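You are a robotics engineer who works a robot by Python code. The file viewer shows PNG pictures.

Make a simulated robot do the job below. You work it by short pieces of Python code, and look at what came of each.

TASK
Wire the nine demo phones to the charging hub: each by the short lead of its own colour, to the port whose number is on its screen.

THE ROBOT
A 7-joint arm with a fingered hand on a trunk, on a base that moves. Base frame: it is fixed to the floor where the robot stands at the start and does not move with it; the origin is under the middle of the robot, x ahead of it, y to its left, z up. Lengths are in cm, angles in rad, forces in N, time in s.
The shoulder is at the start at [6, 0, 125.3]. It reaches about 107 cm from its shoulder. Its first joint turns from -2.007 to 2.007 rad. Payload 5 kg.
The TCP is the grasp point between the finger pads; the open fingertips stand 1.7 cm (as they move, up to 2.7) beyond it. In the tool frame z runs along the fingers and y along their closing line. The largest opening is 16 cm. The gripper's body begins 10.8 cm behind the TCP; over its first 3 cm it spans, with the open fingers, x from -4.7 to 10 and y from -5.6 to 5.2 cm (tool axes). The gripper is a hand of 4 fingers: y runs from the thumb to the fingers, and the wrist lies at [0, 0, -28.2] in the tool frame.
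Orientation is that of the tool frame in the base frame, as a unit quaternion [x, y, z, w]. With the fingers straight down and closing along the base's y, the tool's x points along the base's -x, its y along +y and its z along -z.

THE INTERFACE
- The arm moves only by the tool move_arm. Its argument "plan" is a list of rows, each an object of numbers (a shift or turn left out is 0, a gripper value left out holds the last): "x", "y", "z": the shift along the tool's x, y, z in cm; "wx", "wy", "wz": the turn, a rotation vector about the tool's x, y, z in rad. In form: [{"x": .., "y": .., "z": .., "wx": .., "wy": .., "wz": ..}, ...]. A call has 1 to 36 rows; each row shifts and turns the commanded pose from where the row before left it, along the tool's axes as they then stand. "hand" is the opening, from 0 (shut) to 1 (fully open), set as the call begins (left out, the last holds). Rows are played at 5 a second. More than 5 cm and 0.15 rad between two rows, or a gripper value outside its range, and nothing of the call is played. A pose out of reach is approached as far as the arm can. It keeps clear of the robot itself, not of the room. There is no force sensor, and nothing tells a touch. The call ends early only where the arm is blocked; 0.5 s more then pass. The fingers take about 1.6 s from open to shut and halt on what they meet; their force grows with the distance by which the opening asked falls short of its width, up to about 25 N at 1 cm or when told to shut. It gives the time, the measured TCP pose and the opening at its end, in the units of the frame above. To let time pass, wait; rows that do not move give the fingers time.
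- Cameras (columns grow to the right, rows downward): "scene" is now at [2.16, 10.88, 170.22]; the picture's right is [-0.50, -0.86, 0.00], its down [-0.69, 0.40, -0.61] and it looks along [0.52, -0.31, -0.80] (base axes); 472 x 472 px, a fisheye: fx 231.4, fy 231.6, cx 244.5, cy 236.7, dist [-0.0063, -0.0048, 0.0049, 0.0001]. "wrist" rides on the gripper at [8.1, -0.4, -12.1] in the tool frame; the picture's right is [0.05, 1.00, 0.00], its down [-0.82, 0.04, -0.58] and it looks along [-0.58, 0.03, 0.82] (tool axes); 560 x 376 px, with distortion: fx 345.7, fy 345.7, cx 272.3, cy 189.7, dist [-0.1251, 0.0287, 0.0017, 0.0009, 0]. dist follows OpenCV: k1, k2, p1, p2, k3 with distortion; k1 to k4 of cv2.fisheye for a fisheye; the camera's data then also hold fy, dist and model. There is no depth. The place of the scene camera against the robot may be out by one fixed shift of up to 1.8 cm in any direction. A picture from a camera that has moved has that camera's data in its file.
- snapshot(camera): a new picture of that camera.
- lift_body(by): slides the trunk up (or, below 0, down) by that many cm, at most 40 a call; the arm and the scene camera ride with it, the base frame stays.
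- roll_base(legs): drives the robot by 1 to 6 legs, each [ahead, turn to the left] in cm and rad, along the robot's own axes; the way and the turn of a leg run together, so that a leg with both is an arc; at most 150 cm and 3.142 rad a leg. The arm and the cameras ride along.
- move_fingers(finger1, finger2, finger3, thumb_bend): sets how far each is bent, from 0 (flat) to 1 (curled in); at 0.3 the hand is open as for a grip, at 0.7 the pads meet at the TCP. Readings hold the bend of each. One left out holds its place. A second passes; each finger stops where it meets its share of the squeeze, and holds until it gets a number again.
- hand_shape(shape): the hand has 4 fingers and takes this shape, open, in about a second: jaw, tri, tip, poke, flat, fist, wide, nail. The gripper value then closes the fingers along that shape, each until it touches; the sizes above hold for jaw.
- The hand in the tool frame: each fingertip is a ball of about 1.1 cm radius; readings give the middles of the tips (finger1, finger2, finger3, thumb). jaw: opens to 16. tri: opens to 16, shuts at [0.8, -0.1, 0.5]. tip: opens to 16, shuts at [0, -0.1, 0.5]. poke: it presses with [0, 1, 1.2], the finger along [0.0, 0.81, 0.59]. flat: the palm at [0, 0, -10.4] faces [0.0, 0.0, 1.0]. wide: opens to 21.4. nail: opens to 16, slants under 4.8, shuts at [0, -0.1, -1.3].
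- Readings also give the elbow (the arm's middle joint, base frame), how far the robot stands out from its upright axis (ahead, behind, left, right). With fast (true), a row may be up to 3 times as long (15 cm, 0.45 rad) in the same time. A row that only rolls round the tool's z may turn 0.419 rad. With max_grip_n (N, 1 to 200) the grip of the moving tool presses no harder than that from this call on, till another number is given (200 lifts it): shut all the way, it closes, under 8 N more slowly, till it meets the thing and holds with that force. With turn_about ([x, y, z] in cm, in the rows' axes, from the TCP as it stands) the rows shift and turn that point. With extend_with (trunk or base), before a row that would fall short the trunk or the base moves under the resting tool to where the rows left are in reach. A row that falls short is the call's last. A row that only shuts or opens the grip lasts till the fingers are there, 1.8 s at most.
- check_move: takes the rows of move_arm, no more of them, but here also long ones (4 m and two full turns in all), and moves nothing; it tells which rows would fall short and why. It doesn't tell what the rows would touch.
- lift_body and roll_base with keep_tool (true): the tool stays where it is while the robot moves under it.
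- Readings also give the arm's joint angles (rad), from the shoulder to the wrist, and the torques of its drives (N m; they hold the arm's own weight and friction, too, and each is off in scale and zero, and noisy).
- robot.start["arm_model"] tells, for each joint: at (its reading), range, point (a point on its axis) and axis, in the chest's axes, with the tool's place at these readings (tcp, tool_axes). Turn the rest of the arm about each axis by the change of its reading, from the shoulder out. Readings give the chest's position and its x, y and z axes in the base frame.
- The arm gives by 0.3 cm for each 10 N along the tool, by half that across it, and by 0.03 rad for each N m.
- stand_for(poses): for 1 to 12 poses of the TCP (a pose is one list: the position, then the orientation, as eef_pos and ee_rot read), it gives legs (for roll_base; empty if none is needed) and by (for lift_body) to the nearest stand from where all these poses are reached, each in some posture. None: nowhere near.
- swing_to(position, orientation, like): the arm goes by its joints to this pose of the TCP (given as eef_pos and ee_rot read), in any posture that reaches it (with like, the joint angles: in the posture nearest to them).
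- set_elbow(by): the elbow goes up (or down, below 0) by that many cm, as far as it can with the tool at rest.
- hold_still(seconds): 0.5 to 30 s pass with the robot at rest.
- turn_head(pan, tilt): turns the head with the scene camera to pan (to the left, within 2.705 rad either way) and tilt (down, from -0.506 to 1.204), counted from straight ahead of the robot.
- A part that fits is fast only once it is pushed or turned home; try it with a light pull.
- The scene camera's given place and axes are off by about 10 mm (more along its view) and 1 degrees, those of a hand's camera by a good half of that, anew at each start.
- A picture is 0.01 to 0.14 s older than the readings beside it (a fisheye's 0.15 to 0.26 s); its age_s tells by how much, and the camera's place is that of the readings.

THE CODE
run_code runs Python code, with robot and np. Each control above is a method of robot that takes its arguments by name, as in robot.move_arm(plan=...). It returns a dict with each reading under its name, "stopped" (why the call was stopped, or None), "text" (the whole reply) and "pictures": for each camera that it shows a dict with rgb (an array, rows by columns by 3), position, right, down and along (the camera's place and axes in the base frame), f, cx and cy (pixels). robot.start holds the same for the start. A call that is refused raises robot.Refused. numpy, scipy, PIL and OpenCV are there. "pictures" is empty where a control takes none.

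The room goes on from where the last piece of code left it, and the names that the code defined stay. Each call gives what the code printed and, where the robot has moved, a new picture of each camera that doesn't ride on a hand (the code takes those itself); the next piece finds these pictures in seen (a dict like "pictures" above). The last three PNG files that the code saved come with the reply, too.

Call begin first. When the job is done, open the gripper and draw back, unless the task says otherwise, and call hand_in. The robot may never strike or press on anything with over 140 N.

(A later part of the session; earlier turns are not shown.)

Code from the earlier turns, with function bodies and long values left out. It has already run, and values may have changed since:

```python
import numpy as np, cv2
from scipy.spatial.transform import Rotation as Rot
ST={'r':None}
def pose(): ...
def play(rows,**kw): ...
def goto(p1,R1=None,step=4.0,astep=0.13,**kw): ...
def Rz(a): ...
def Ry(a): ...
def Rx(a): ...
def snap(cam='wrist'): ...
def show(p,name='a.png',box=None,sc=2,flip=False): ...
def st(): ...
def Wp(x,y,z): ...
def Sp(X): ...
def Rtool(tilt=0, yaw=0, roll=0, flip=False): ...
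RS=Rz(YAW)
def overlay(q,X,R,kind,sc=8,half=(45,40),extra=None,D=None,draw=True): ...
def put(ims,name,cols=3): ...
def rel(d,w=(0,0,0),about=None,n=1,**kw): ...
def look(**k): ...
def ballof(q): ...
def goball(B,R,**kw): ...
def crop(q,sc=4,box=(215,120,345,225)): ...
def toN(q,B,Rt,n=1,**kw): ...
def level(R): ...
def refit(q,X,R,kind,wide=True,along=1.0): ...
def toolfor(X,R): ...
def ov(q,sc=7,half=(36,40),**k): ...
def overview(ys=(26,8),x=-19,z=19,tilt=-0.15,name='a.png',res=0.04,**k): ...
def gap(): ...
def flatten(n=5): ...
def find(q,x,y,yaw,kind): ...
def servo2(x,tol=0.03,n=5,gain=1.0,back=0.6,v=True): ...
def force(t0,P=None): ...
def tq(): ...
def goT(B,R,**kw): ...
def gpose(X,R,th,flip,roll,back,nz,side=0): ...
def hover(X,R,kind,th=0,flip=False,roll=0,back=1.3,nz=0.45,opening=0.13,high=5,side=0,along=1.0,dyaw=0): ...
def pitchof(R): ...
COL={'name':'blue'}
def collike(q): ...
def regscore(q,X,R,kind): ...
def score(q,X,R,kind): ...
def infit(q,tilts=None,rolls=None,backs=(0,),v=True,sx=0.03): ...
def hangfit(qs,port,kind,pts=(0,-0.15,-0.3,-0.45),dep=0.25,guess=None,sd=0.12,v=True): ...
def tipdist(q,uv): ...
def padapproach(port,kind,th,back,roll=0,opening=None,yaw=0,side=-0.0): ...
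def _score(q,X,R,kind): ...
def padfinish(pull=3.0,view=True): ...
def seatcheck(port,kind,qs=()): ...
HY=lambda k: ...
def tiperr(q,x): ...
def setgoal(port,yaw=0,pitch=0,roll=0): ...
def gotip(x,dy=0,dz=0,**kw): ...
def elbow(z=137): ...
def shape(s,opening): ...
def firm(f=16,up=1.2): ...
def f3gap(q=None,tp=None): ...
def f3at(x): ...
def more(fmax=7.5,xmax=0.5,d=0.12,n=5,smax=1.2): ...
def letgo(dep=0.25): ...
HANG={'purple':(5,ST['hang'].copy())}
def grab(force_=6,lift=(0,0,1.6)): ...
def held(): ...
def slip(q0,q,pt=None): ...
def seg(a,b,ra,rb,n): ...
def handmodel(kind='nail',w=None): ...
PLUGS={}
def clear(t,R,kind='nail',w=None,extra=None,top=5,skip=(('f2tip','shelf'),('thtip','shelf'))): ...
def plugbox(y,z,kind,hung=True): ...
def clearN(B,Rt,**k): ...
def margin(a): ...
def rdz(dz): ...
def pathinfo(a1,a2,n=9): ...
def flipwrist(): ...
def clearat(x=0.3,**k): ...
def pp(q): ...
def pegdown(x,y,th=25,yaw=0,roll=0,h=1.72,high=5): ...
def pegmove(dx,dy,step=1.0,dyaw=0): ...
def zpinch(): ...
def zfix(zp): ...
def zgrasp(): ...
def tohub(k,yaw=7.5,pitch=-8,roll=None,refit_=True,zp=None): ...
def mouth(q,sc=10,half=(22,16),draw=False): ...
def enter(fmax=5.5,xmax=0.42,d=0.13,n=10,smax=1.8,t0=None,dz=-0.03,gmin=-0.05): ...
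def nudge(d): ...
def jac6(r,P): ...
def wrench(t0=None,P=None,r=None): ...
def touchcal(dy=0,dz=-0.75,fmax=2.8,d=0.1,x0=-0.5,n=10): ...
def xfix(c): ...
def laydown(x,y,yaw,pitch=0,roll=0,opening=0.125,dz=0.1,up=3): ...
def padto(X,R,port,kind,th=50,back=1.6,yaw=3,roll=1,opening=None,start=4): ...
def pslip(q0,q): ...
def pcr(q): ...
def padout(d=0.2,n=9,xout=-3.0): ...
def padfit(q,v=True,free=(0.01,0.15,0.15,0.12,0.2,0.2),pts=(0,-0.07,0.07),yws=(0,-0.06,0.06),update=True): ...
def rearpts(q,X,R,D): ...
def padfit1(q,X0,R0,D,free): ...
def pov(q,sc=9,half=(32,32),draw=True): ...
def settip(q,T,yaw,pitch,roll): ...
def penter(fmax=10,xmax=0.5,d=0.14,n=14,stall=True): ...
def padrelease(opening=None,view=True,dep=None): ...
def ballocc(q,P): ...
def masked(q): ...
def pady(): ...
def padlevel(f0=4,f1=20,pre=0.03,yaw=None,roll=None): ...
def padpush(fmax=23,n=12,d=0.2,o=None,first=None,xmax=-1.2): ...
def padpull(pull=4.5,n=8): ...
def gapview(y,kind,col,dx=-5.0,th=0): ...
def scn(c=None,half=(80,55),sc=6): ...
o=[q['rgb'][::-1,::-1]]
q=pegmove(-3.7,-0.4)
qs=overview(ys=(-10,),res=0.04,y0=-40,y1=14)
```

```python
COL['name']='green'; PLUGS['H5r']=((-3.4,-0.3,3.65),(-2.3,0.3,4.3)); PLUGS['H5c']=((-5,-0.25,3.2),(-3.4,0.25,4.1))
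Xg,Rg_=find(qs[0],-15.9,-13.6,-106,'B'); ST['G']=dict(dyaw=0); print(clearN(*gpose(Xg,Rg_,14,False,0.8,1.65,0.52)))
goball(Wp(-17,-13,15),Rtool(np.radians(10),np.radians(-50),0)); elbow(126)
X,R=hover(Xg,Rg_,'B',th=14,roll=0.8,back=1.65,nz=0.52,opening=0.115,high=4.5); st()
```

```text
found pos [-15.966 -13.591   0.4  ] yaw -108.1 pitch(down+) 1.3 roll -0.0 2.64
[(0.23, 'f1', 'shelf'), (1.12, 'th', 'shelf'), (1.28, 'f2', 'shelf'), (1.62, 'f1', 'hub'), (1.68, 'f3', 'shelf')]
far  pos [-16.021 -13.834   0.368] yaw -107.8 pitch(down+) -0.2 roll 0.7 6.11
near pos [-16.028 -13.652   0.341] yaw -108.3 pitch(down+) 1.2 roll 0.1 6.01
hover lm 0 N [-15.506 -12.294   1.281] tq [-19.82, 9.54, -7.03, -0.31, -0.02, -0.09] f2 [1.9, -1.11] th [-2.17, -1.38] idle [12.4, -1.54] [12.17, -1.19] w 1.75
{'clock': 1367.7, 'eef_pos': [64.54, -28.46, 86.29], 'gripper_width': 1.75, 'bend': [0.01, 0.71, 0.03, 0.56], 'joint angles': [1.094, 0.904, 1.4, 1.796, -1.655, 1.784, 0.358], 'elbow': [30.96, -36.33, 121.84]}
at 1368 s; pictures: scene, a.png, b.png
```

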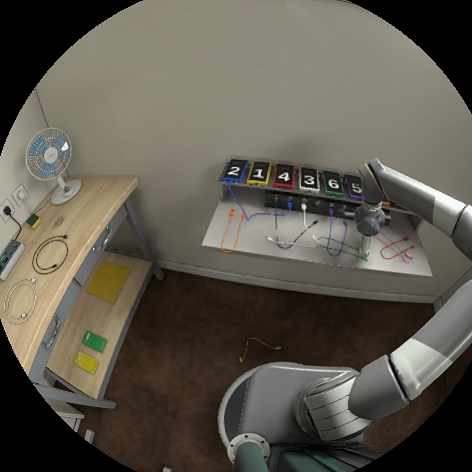

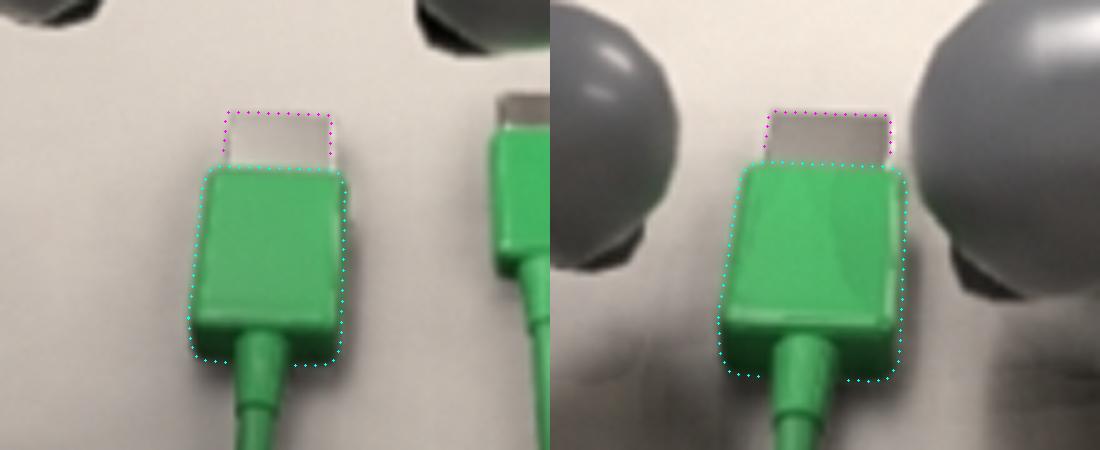

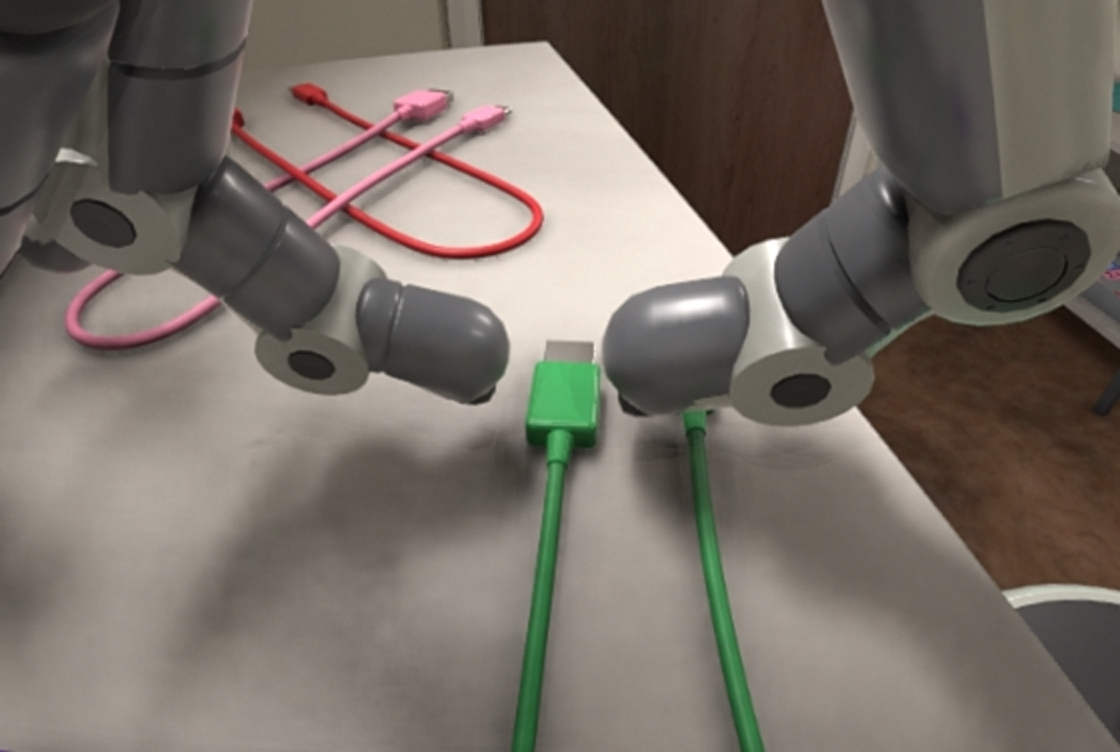

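```python
src='''
def grab(force_=6,lift=(0,0,1.6),tol=0.13):
    G=ST['G']; gp=lambda:gpose(G['X'],G['R'],G['th'],G['flip'],G['roll'],G['back'],G['nz'],G['side']); B,Rt=gp(); t0=tq()
    toN(ST['q'],B,Rt,n=2)
    for i in range(3):
        q0=look(); F=force(t0)
        X,R,D,e=refit(q0,G['X'],G['R'],G['kind'],False,along=0.25)
        if np.linalg.norm(X-G['X'])<0.45: G['X'],G['R']=X,R
        B,Rt=gp(); dw=B-ballof(q0)[0]; d=level(G['R']).T@dw
        print('down lm',q0['nlm'],'N',Sp(ballof(q0)[0]),'err(plug axes)',d.round(2),'F',F.round(1))
        if i==2 or F[2]<-2.5 or (abs(d[0])<tol and abs(d[1])<0.22 and abs(d[2])<0.1): break
        rel(dw@RS*0.75)
    play([{}],hand=0.0,max_grip_n=force_); q1=snap(); w1=ST['r']['gripper_width']
    rel(lift,n=max(1,int(round(np.linalg.norm(lift)/0.8)))); q2=look(); print('width',w1,ST['r']['gripper_width'],'held',held())
    G['q']=(q0,q1,q2); put([crop(q) for q in (q0,q1,q2)],'c.png'); show(q2,'b.png',flip=True)
'''
open('lib16.py','a').write(src); exec(src)
grab(6,lift=(0,0,1.6))
if held():
    rel((0,0,1.4),n=2); q=firm(16,up=0); print('zgrasp',zgrasp(),'fit',zpinch(),ST['r']['bend']); put([ov(q),ov(q,draw=False)],'a.png'); show(q,'b.png',flip=True)
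```

```text
down lm 0 N [-15.582 -12.18    0.513] err(plug axes) [-0.04  0.08  0.01] F [ 0.2  0.3 -0.1]
width 0.57 0.56 held True
  guess in tool [-1.512 -0.09   0.478] tilt 15.1 yaw 0.0 roll -2.0
  infit in tool [-1.528 -0.049  0.504] tilt 14.7 yaw 0.8 roll 1.8 6.56 reg 0.91
  gap 0.84 pos [-16.265 -13.718   3.506] yaw -107.3 pitch(down+) 0.6 roll 2.2
zgrasp 0.01669088035605254 fit 0.10349906034087841 [0.0, 0.73, 0.06, 0.59]
at 1377 s; pictures: scene, c.png, a.png, b.png
```

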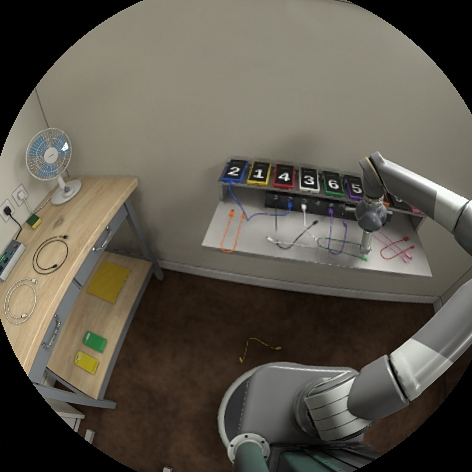

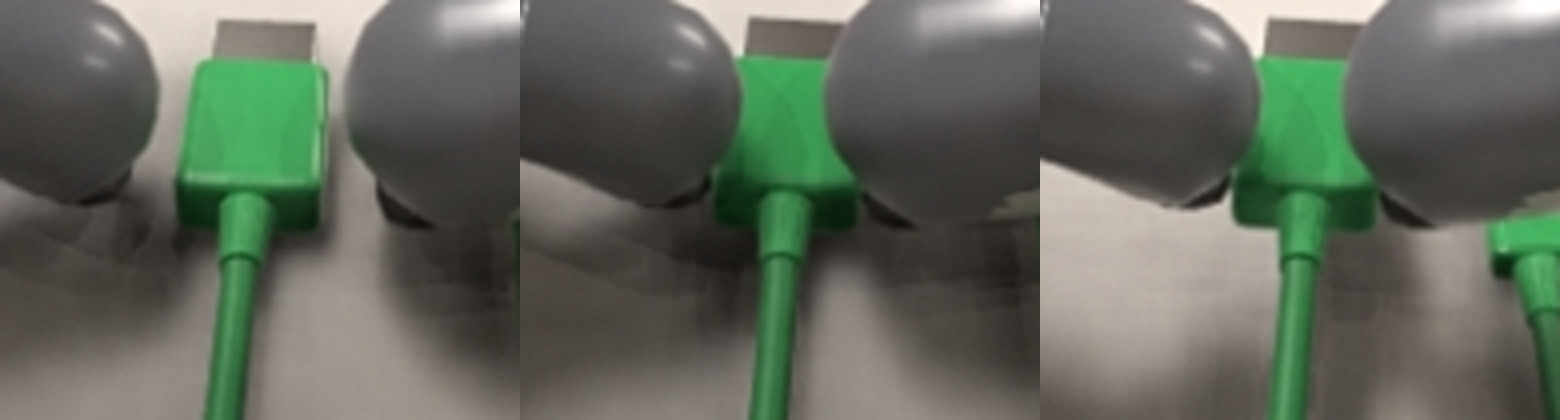

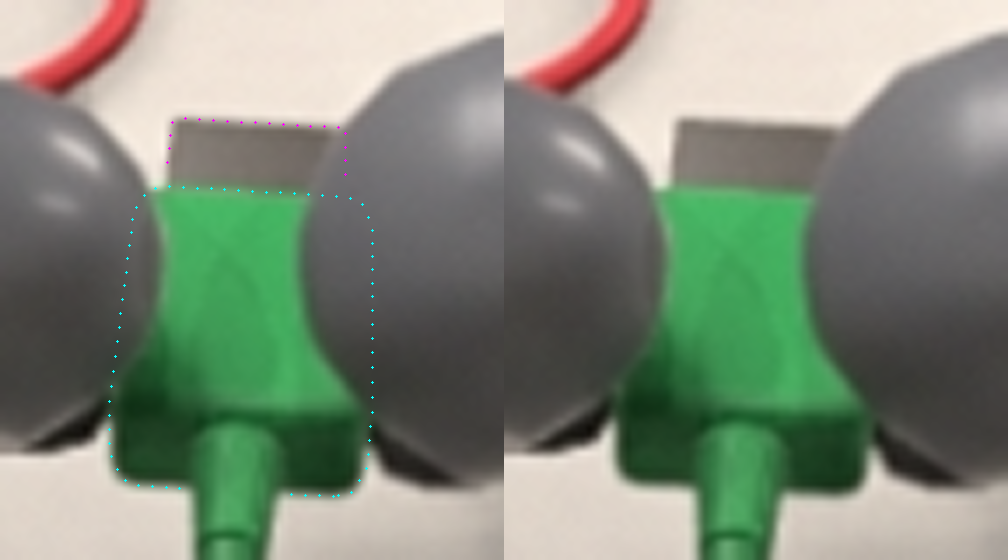

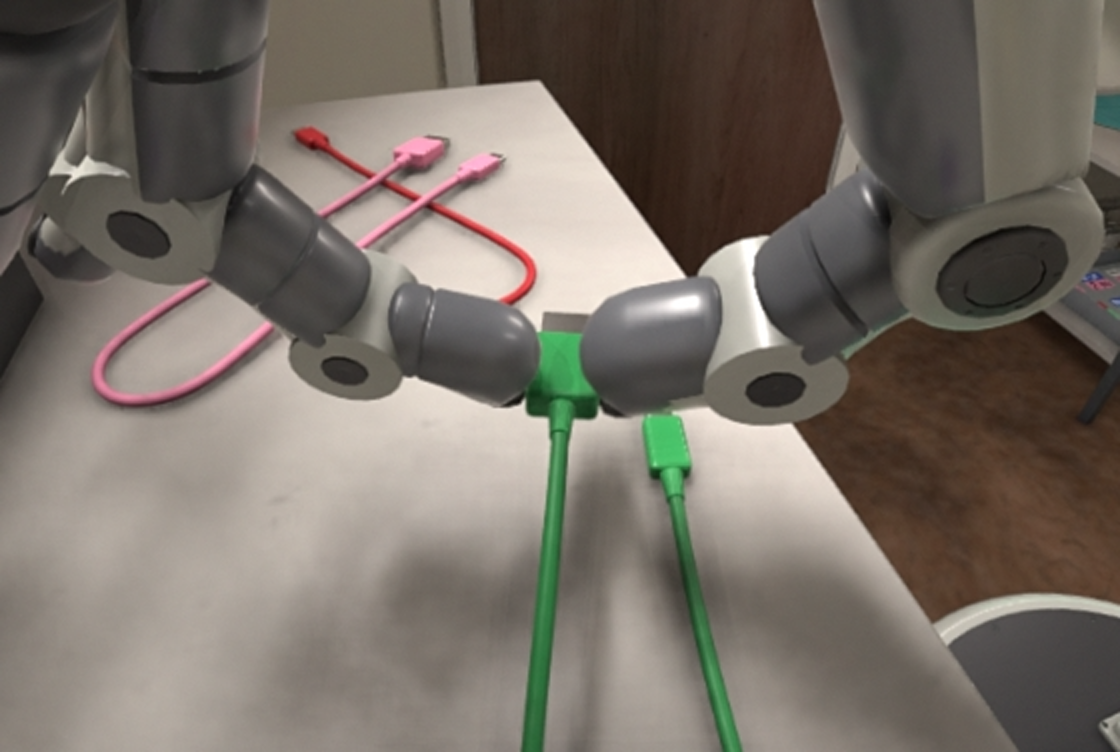

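```python
src='''
def pathclear(t1,R1,kind=None,n=8):
    p,R=pose(); rv=Rot.from_matrix(R.T@R1).as_rotvec(); kind=kind or ('nail' if ST['r']['fingertips'][1][2]<-0.3 else 'tip')
    return min(clear(p+(t1-p)*s,R@Rot.from_rotvec(rv*s).as_matrix(),kind,gap(),top=1)[0] for s in np.linspace(1/n,1,n))
def sgo(t1,R1,lim=0.25,**kw):
    c=pathclear(t1,R1)
    if c[0]<lim: raise RuntimeError('path too tight %s'%(c,))
    return goto(t1,R1,**kw)
def splug(x,y,z,yaw=0,pitch=0,roll=0,lim=0.25,**kw):
    return sgo(*toolfor(Wp(x,y,z),RS@Rz(np.radians(yaw))@Ry(np.radians(pitch))@Rx(np.radians(roll))),lim=lim,**kw)
'''
open('lib16.py','a').write(src); exec(src)
flatten(3)
for w in ((-16,-13,5,-75),(-13,-11,6,-45),(-9,-8,6.5,-15),(-5,-5.5,5.5,6)): splug(*w,step=2.0,astep=0.1)
for yw,pt,rl in ((6,-9,0.5),(6,-9,1.5),(6,-6,1.5),(7,-5,1.0),(6.5,-7,1.2)):
    setgoal((HY(6),4.0),yw,pt,rl); print(yw,pt,rl,clearat(0.25,top=4),f3at(0.25))
q=look(); show(q,'b.png',flip=True); print(gap(),ST['r']['bend'])
```

```text
6 -9 0.5 [(0.13, 'f3', 'hub'), (0.41, 'f2', 'H5r'), (0.41, 'f2tip', 'H5r'), (0.42, 'f2', 'H5')] 0.19
6 -9 1.5 [(0.16, 'f3', 'hub'), (0.48, 'f2', 'H5'), (0.48, 'f2tip', 'H5'), (0.49, 'f2', 'H5r')] 0.22
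6 -6 1.5 [(0.04, 'f3', 'hub'), (0.55, 'f2', 'H5'), (0.55, 'f2tip', 'H5'), (0.62, 'f2', 'H5r')] 0.1
7 -5 1.0 [(0.22, 'f3', 'hub'), (0.6, 'f2', 'H5'), (0.6, 'f2tip', 'H5'), (0.66, 'f2', 'H5r')] 0.27
6.5 -7 1.2 [(0.18, 'f3', 'hub'), (0.54, 'f2', 'H5'), (0.54, 'f2tip', 'H5'), (0.57, 'f2', 'H5r')] 0.24
0.84 [0.0, 0.73, 0.01, 0.59]
at 1384 s; pictures: scene, b.png
```

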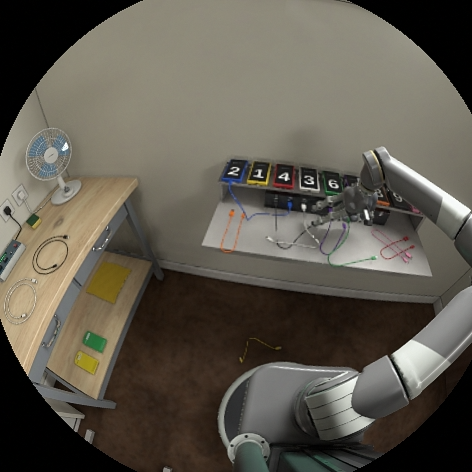

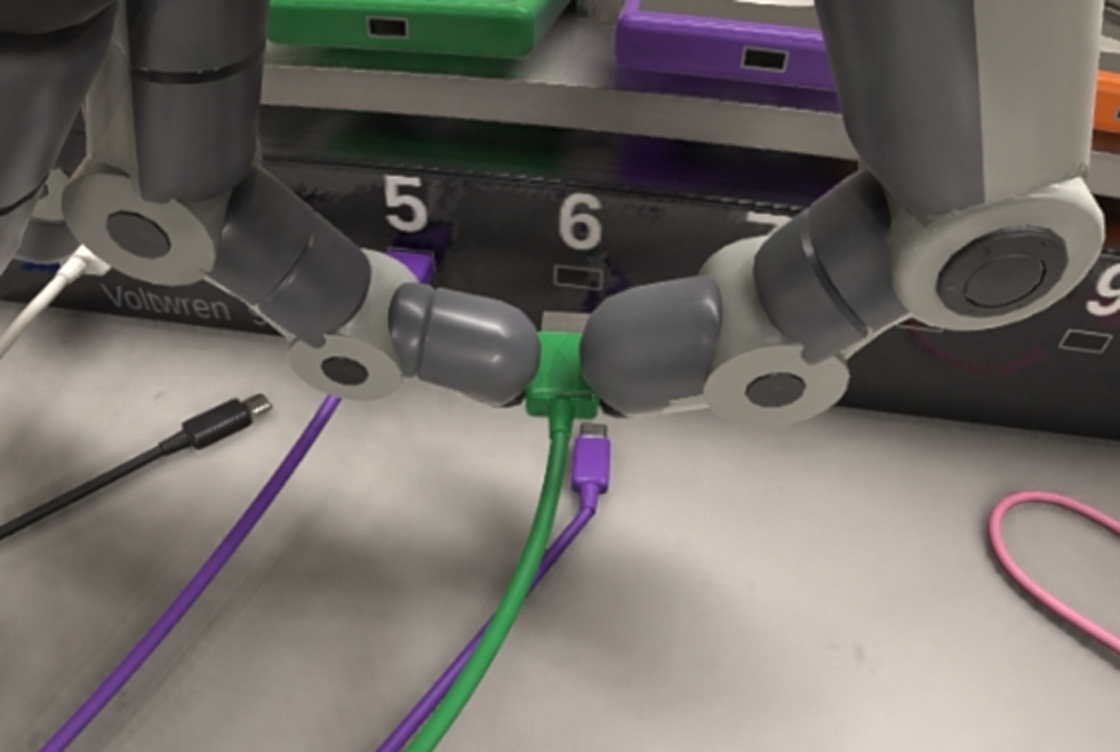

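```python
q=tohub(6,yaw=6.2,pitch=-9,roll=0.5,zp=0.07)
if abs(tiperr(q,0)[0][1:]).max()>0.07: q=servo2(-0.35,tol=0.06,n=4)
q=enter(fmax=6.5,xmax=0.40,dz=0.0,gmin=-0.1)
```

```text
infit in tool [-1.538 -0.052  0.508] tilt 14.4 yaw 0.6 roll 1.4 6.22 reg 0.98
  zfix 0.11 -> 0.07 in tool [-1.495 -0.055  0.453] tilt 14.4 yaw 0.6 roll 1.4
[(0.11, 'f3', 'hub'), (0.38, 'f2', 'H5'), (0.38, 'f2tip', 'H5'), (0.44, 'f2', 'H5r'), (0.44, 'f2tip', 'H5r')] 0.17
  servo 0 lm 6 tip [-1.302 -5.206  3.948] rot [-0.2  0.  -0.1]
  servo 1 lm 9 tip [-0.305 -5.158  4.028] rot [-0.2  0.1 -0.2]
 enter lm 8 tip [-0.208 -5.145  4.012] F [-0.5  0.   0.4] slip [-0.1 -0.1  1. ] f3 0.72
 enter lm 8 tip [-0.036 -5.222  4.006] F [ 0.   0.3 -0.1] slip [-0.1 -0.   1. ] f3 0.55
 enter lm 8 tip [ 0.052 -5.203  4.017] F [1.2 0.3 0.2] slip [ 0. -0.  1.] f3 0.46
 enter lm 8 tip [ 0.099 -5.192  4.017] F [2.3 0.3 0.5] slip [ 0.  -0.1  1. ] f3 0.4
 enter lm 8 tip [ 0.154 -5.18   4.018] F [4.  0.6 0.9] slip [ 0.2 -0.1  1. ] f3 0.33
 enter lm 9 tip [ 0.181 -5.199  4.024] F [ 5.5 -0.6  0.3] slip [0.1 0.  1. ] f3 0.32
 enter lm 11 tip [ 0.366 -5.184  4.031] F [ 4.7 -1.5  0.6] slip [ 0.2 -1.9  0.9] f3 0.14
at 1392 s; pictures: scene, c.png, b.png, a.png
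```

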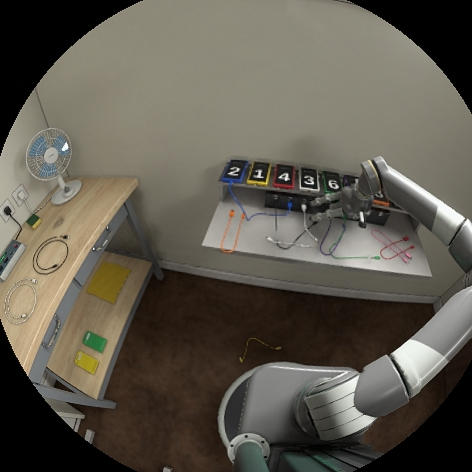

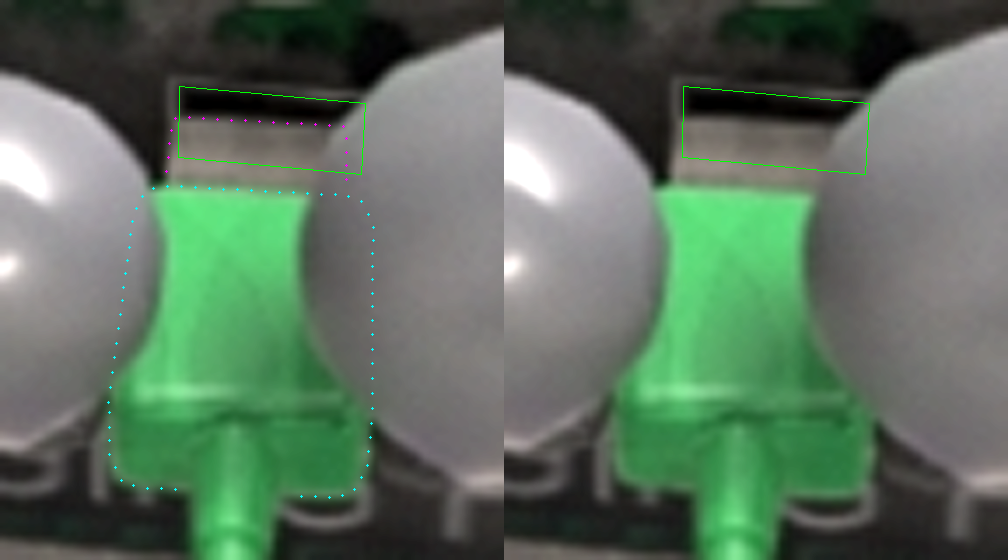

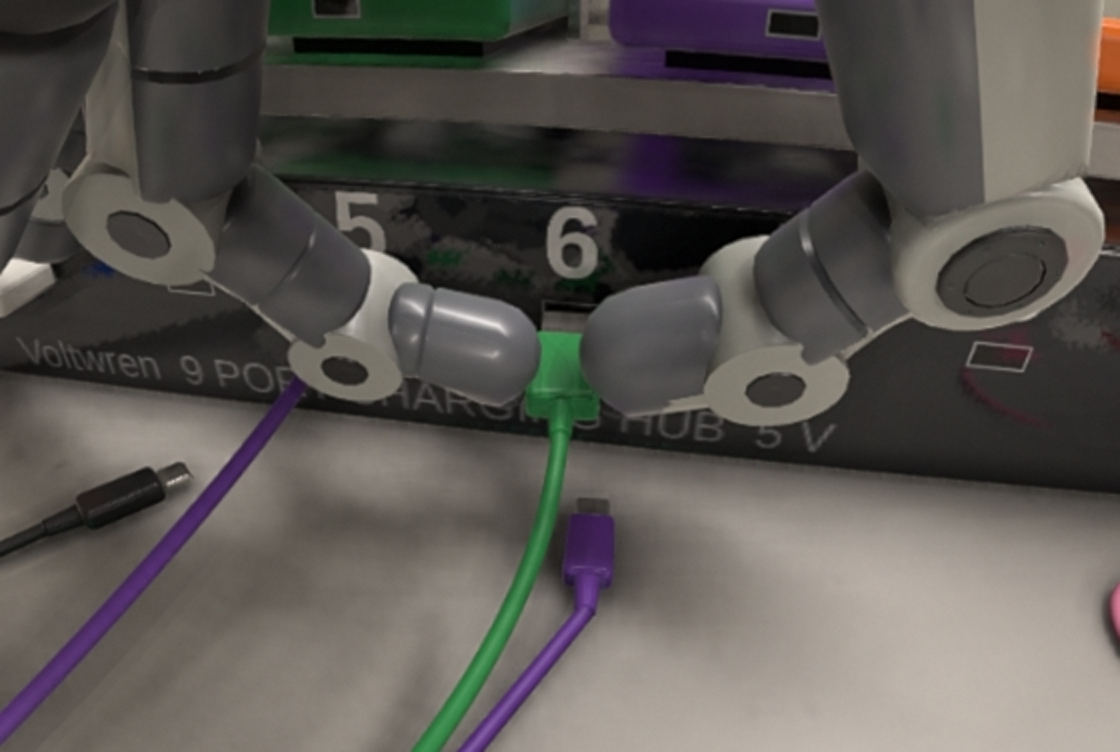

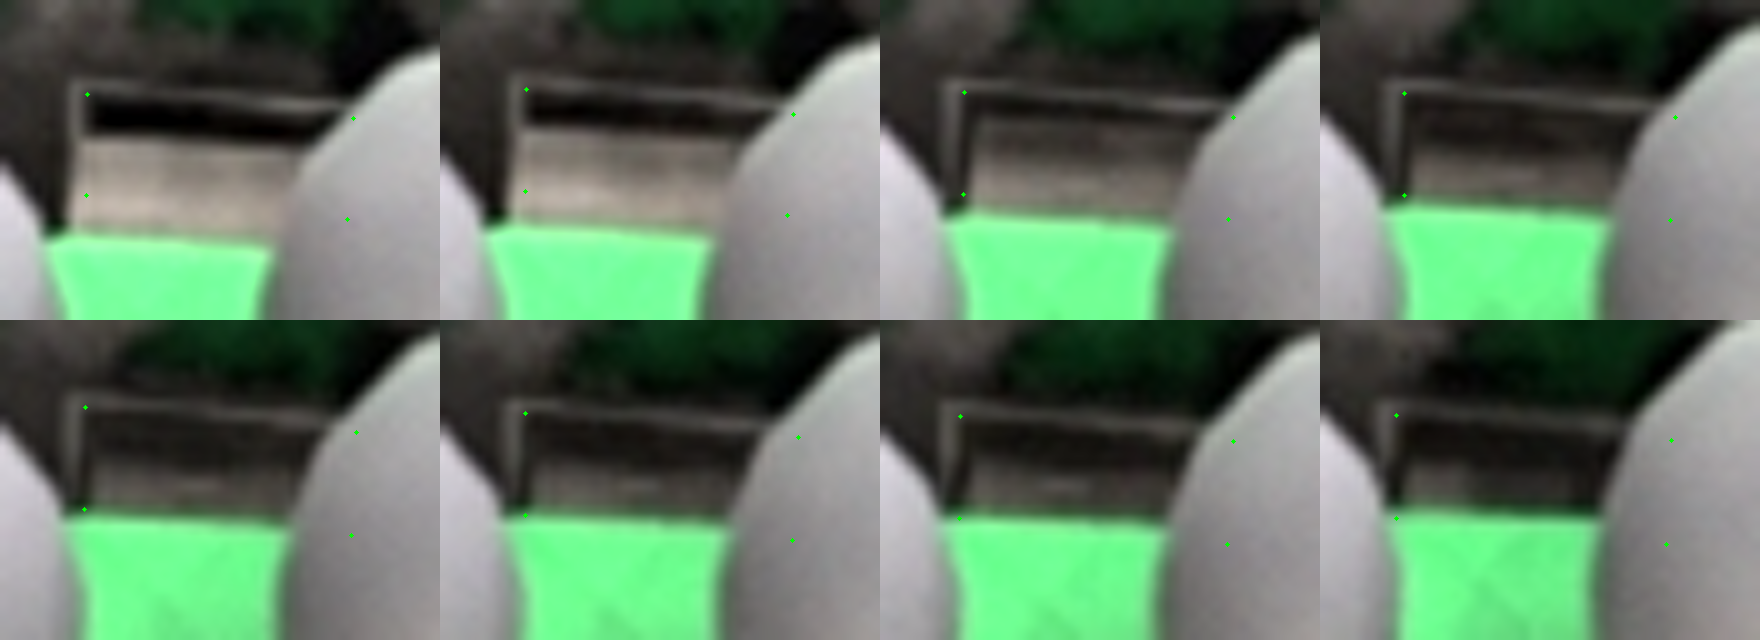

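```python
src='''
def letgo(dep=0.22,opening=None):
    G=ST['G']; k=G['kind']; port=G['port']; F=force(ST['t0'])
    if F[0]>2.5: rel((-(F[0]-2.0)/25,0,0))
    play([{}],hand=opening or (0.11 if k=='B' else 0.09),max_grip_n=200); q1=look()
    rel((-0.2,0,1.2),n=1); rel((-0.8,0,1.5),n=1); q2=look()
    X,R=hangfit([q1,q2],port,k,dep=dep)
    put([overlay(j,X,R,k,6,(36,50)) for j in (q1,q2)],'a.png'); show(q2,'b.png',flip=True); return X,R
'''
open('lib16.py','a').write(src); exec(src)
X,R=letgo(0.2); HANG['green']=(6,ST['hang'].copy())
```

```text
hang depth 0.23 pos [-0.666 -5.287  3.899] yaw 5.8 pitch(down+) -8.7 roll -0.2 4.82
at 1394 s; pictures: scene, a.png, b.png
```

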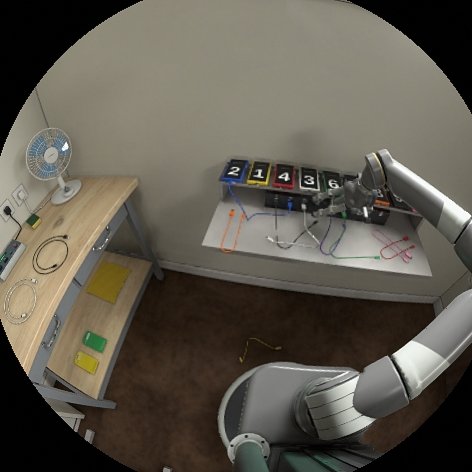

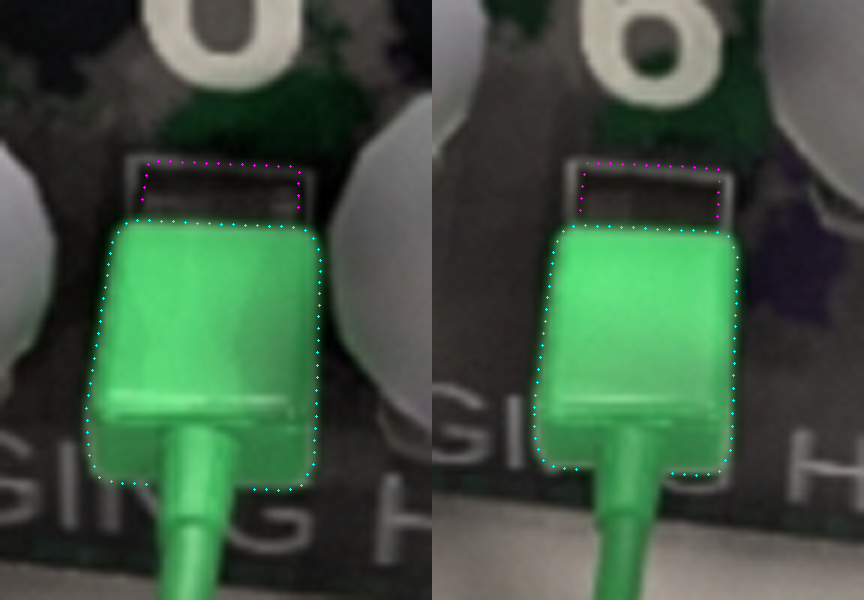

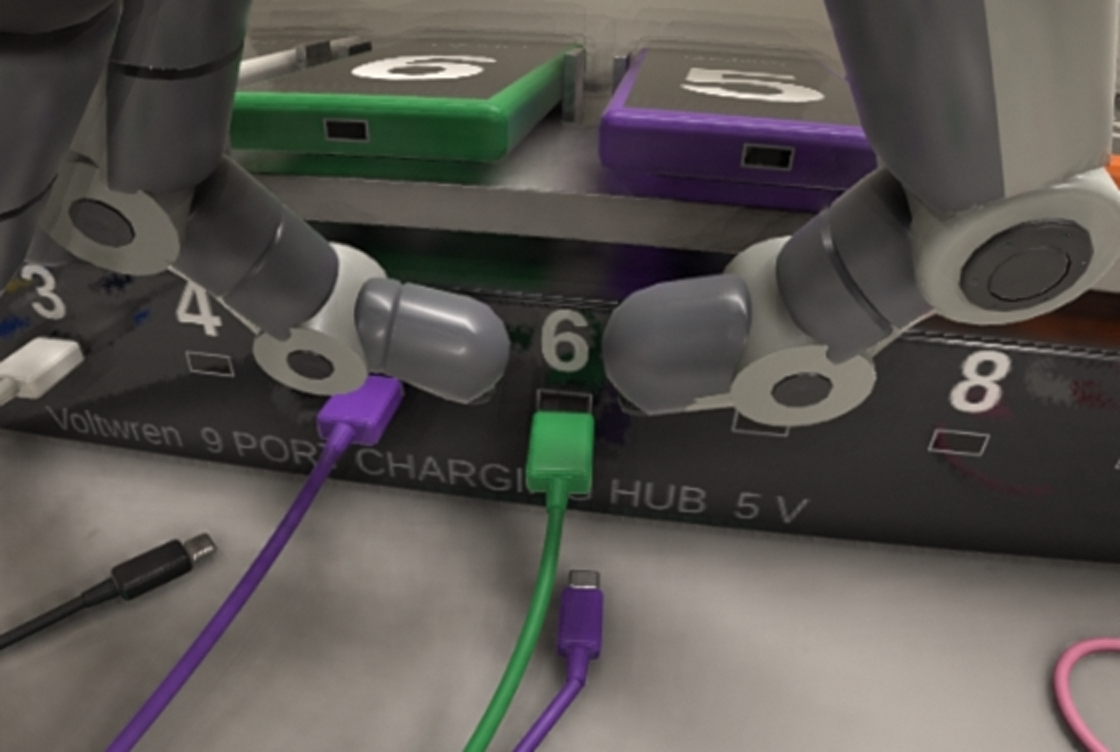

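```python
src='''
def topads(port,kind,th=48,back=1.6,yaw=8,roll=3.4,opening=None,elb=124):
    x=ST['hang'].copy()
    goT(Wp(-7.5,port[0],max(port[1]+6,11.5)),Rtool(np.radians(28),np.radians(5),np.radians(3))); shape('tip',opening or (0.14 if kind=='B' else 0.115))
    if elb: elbow(elb)
    goT(Wp(-6.5,port[0],port[1]+4.5),Rtool(np.radians(th-6),np.radians(yaw-1),np.radians(roll))); q1=look()
    X,R=hangfit([q1],port,kind,guess=x,dep=x[0],sd=0.04)
    padto(X,R,port,kind,th=th,back=back,yaw=yaw,roll=roll,opening=opening)
'''
open('lib16.py','a').write(src); exec(src)
topads((HY(6),4.0),'B')
```

```text
hang depth 0.24 pos [-0.652 -5.283  3.89 ] yaw 5.8 pitch(down+) -9.2 roll -0.3 5.08
[(0.46, 'f2', 'H5c'), (0.46, 'f2', 'H5r'), (0.46, 'f2tip', 'H5c'), (0.46, 'f2tip', 'H5r')]
pads at [-2.168 -5.387  3.641] err [-0.06  0.   -0.  ] lm 20 F [-2.7 -0.6  1.7] [1.377, 1.021, 1.51, 2.124, -1.983, 0.67, -0.716]
at 1404 s; pictures: scene, a.png, b.png
```

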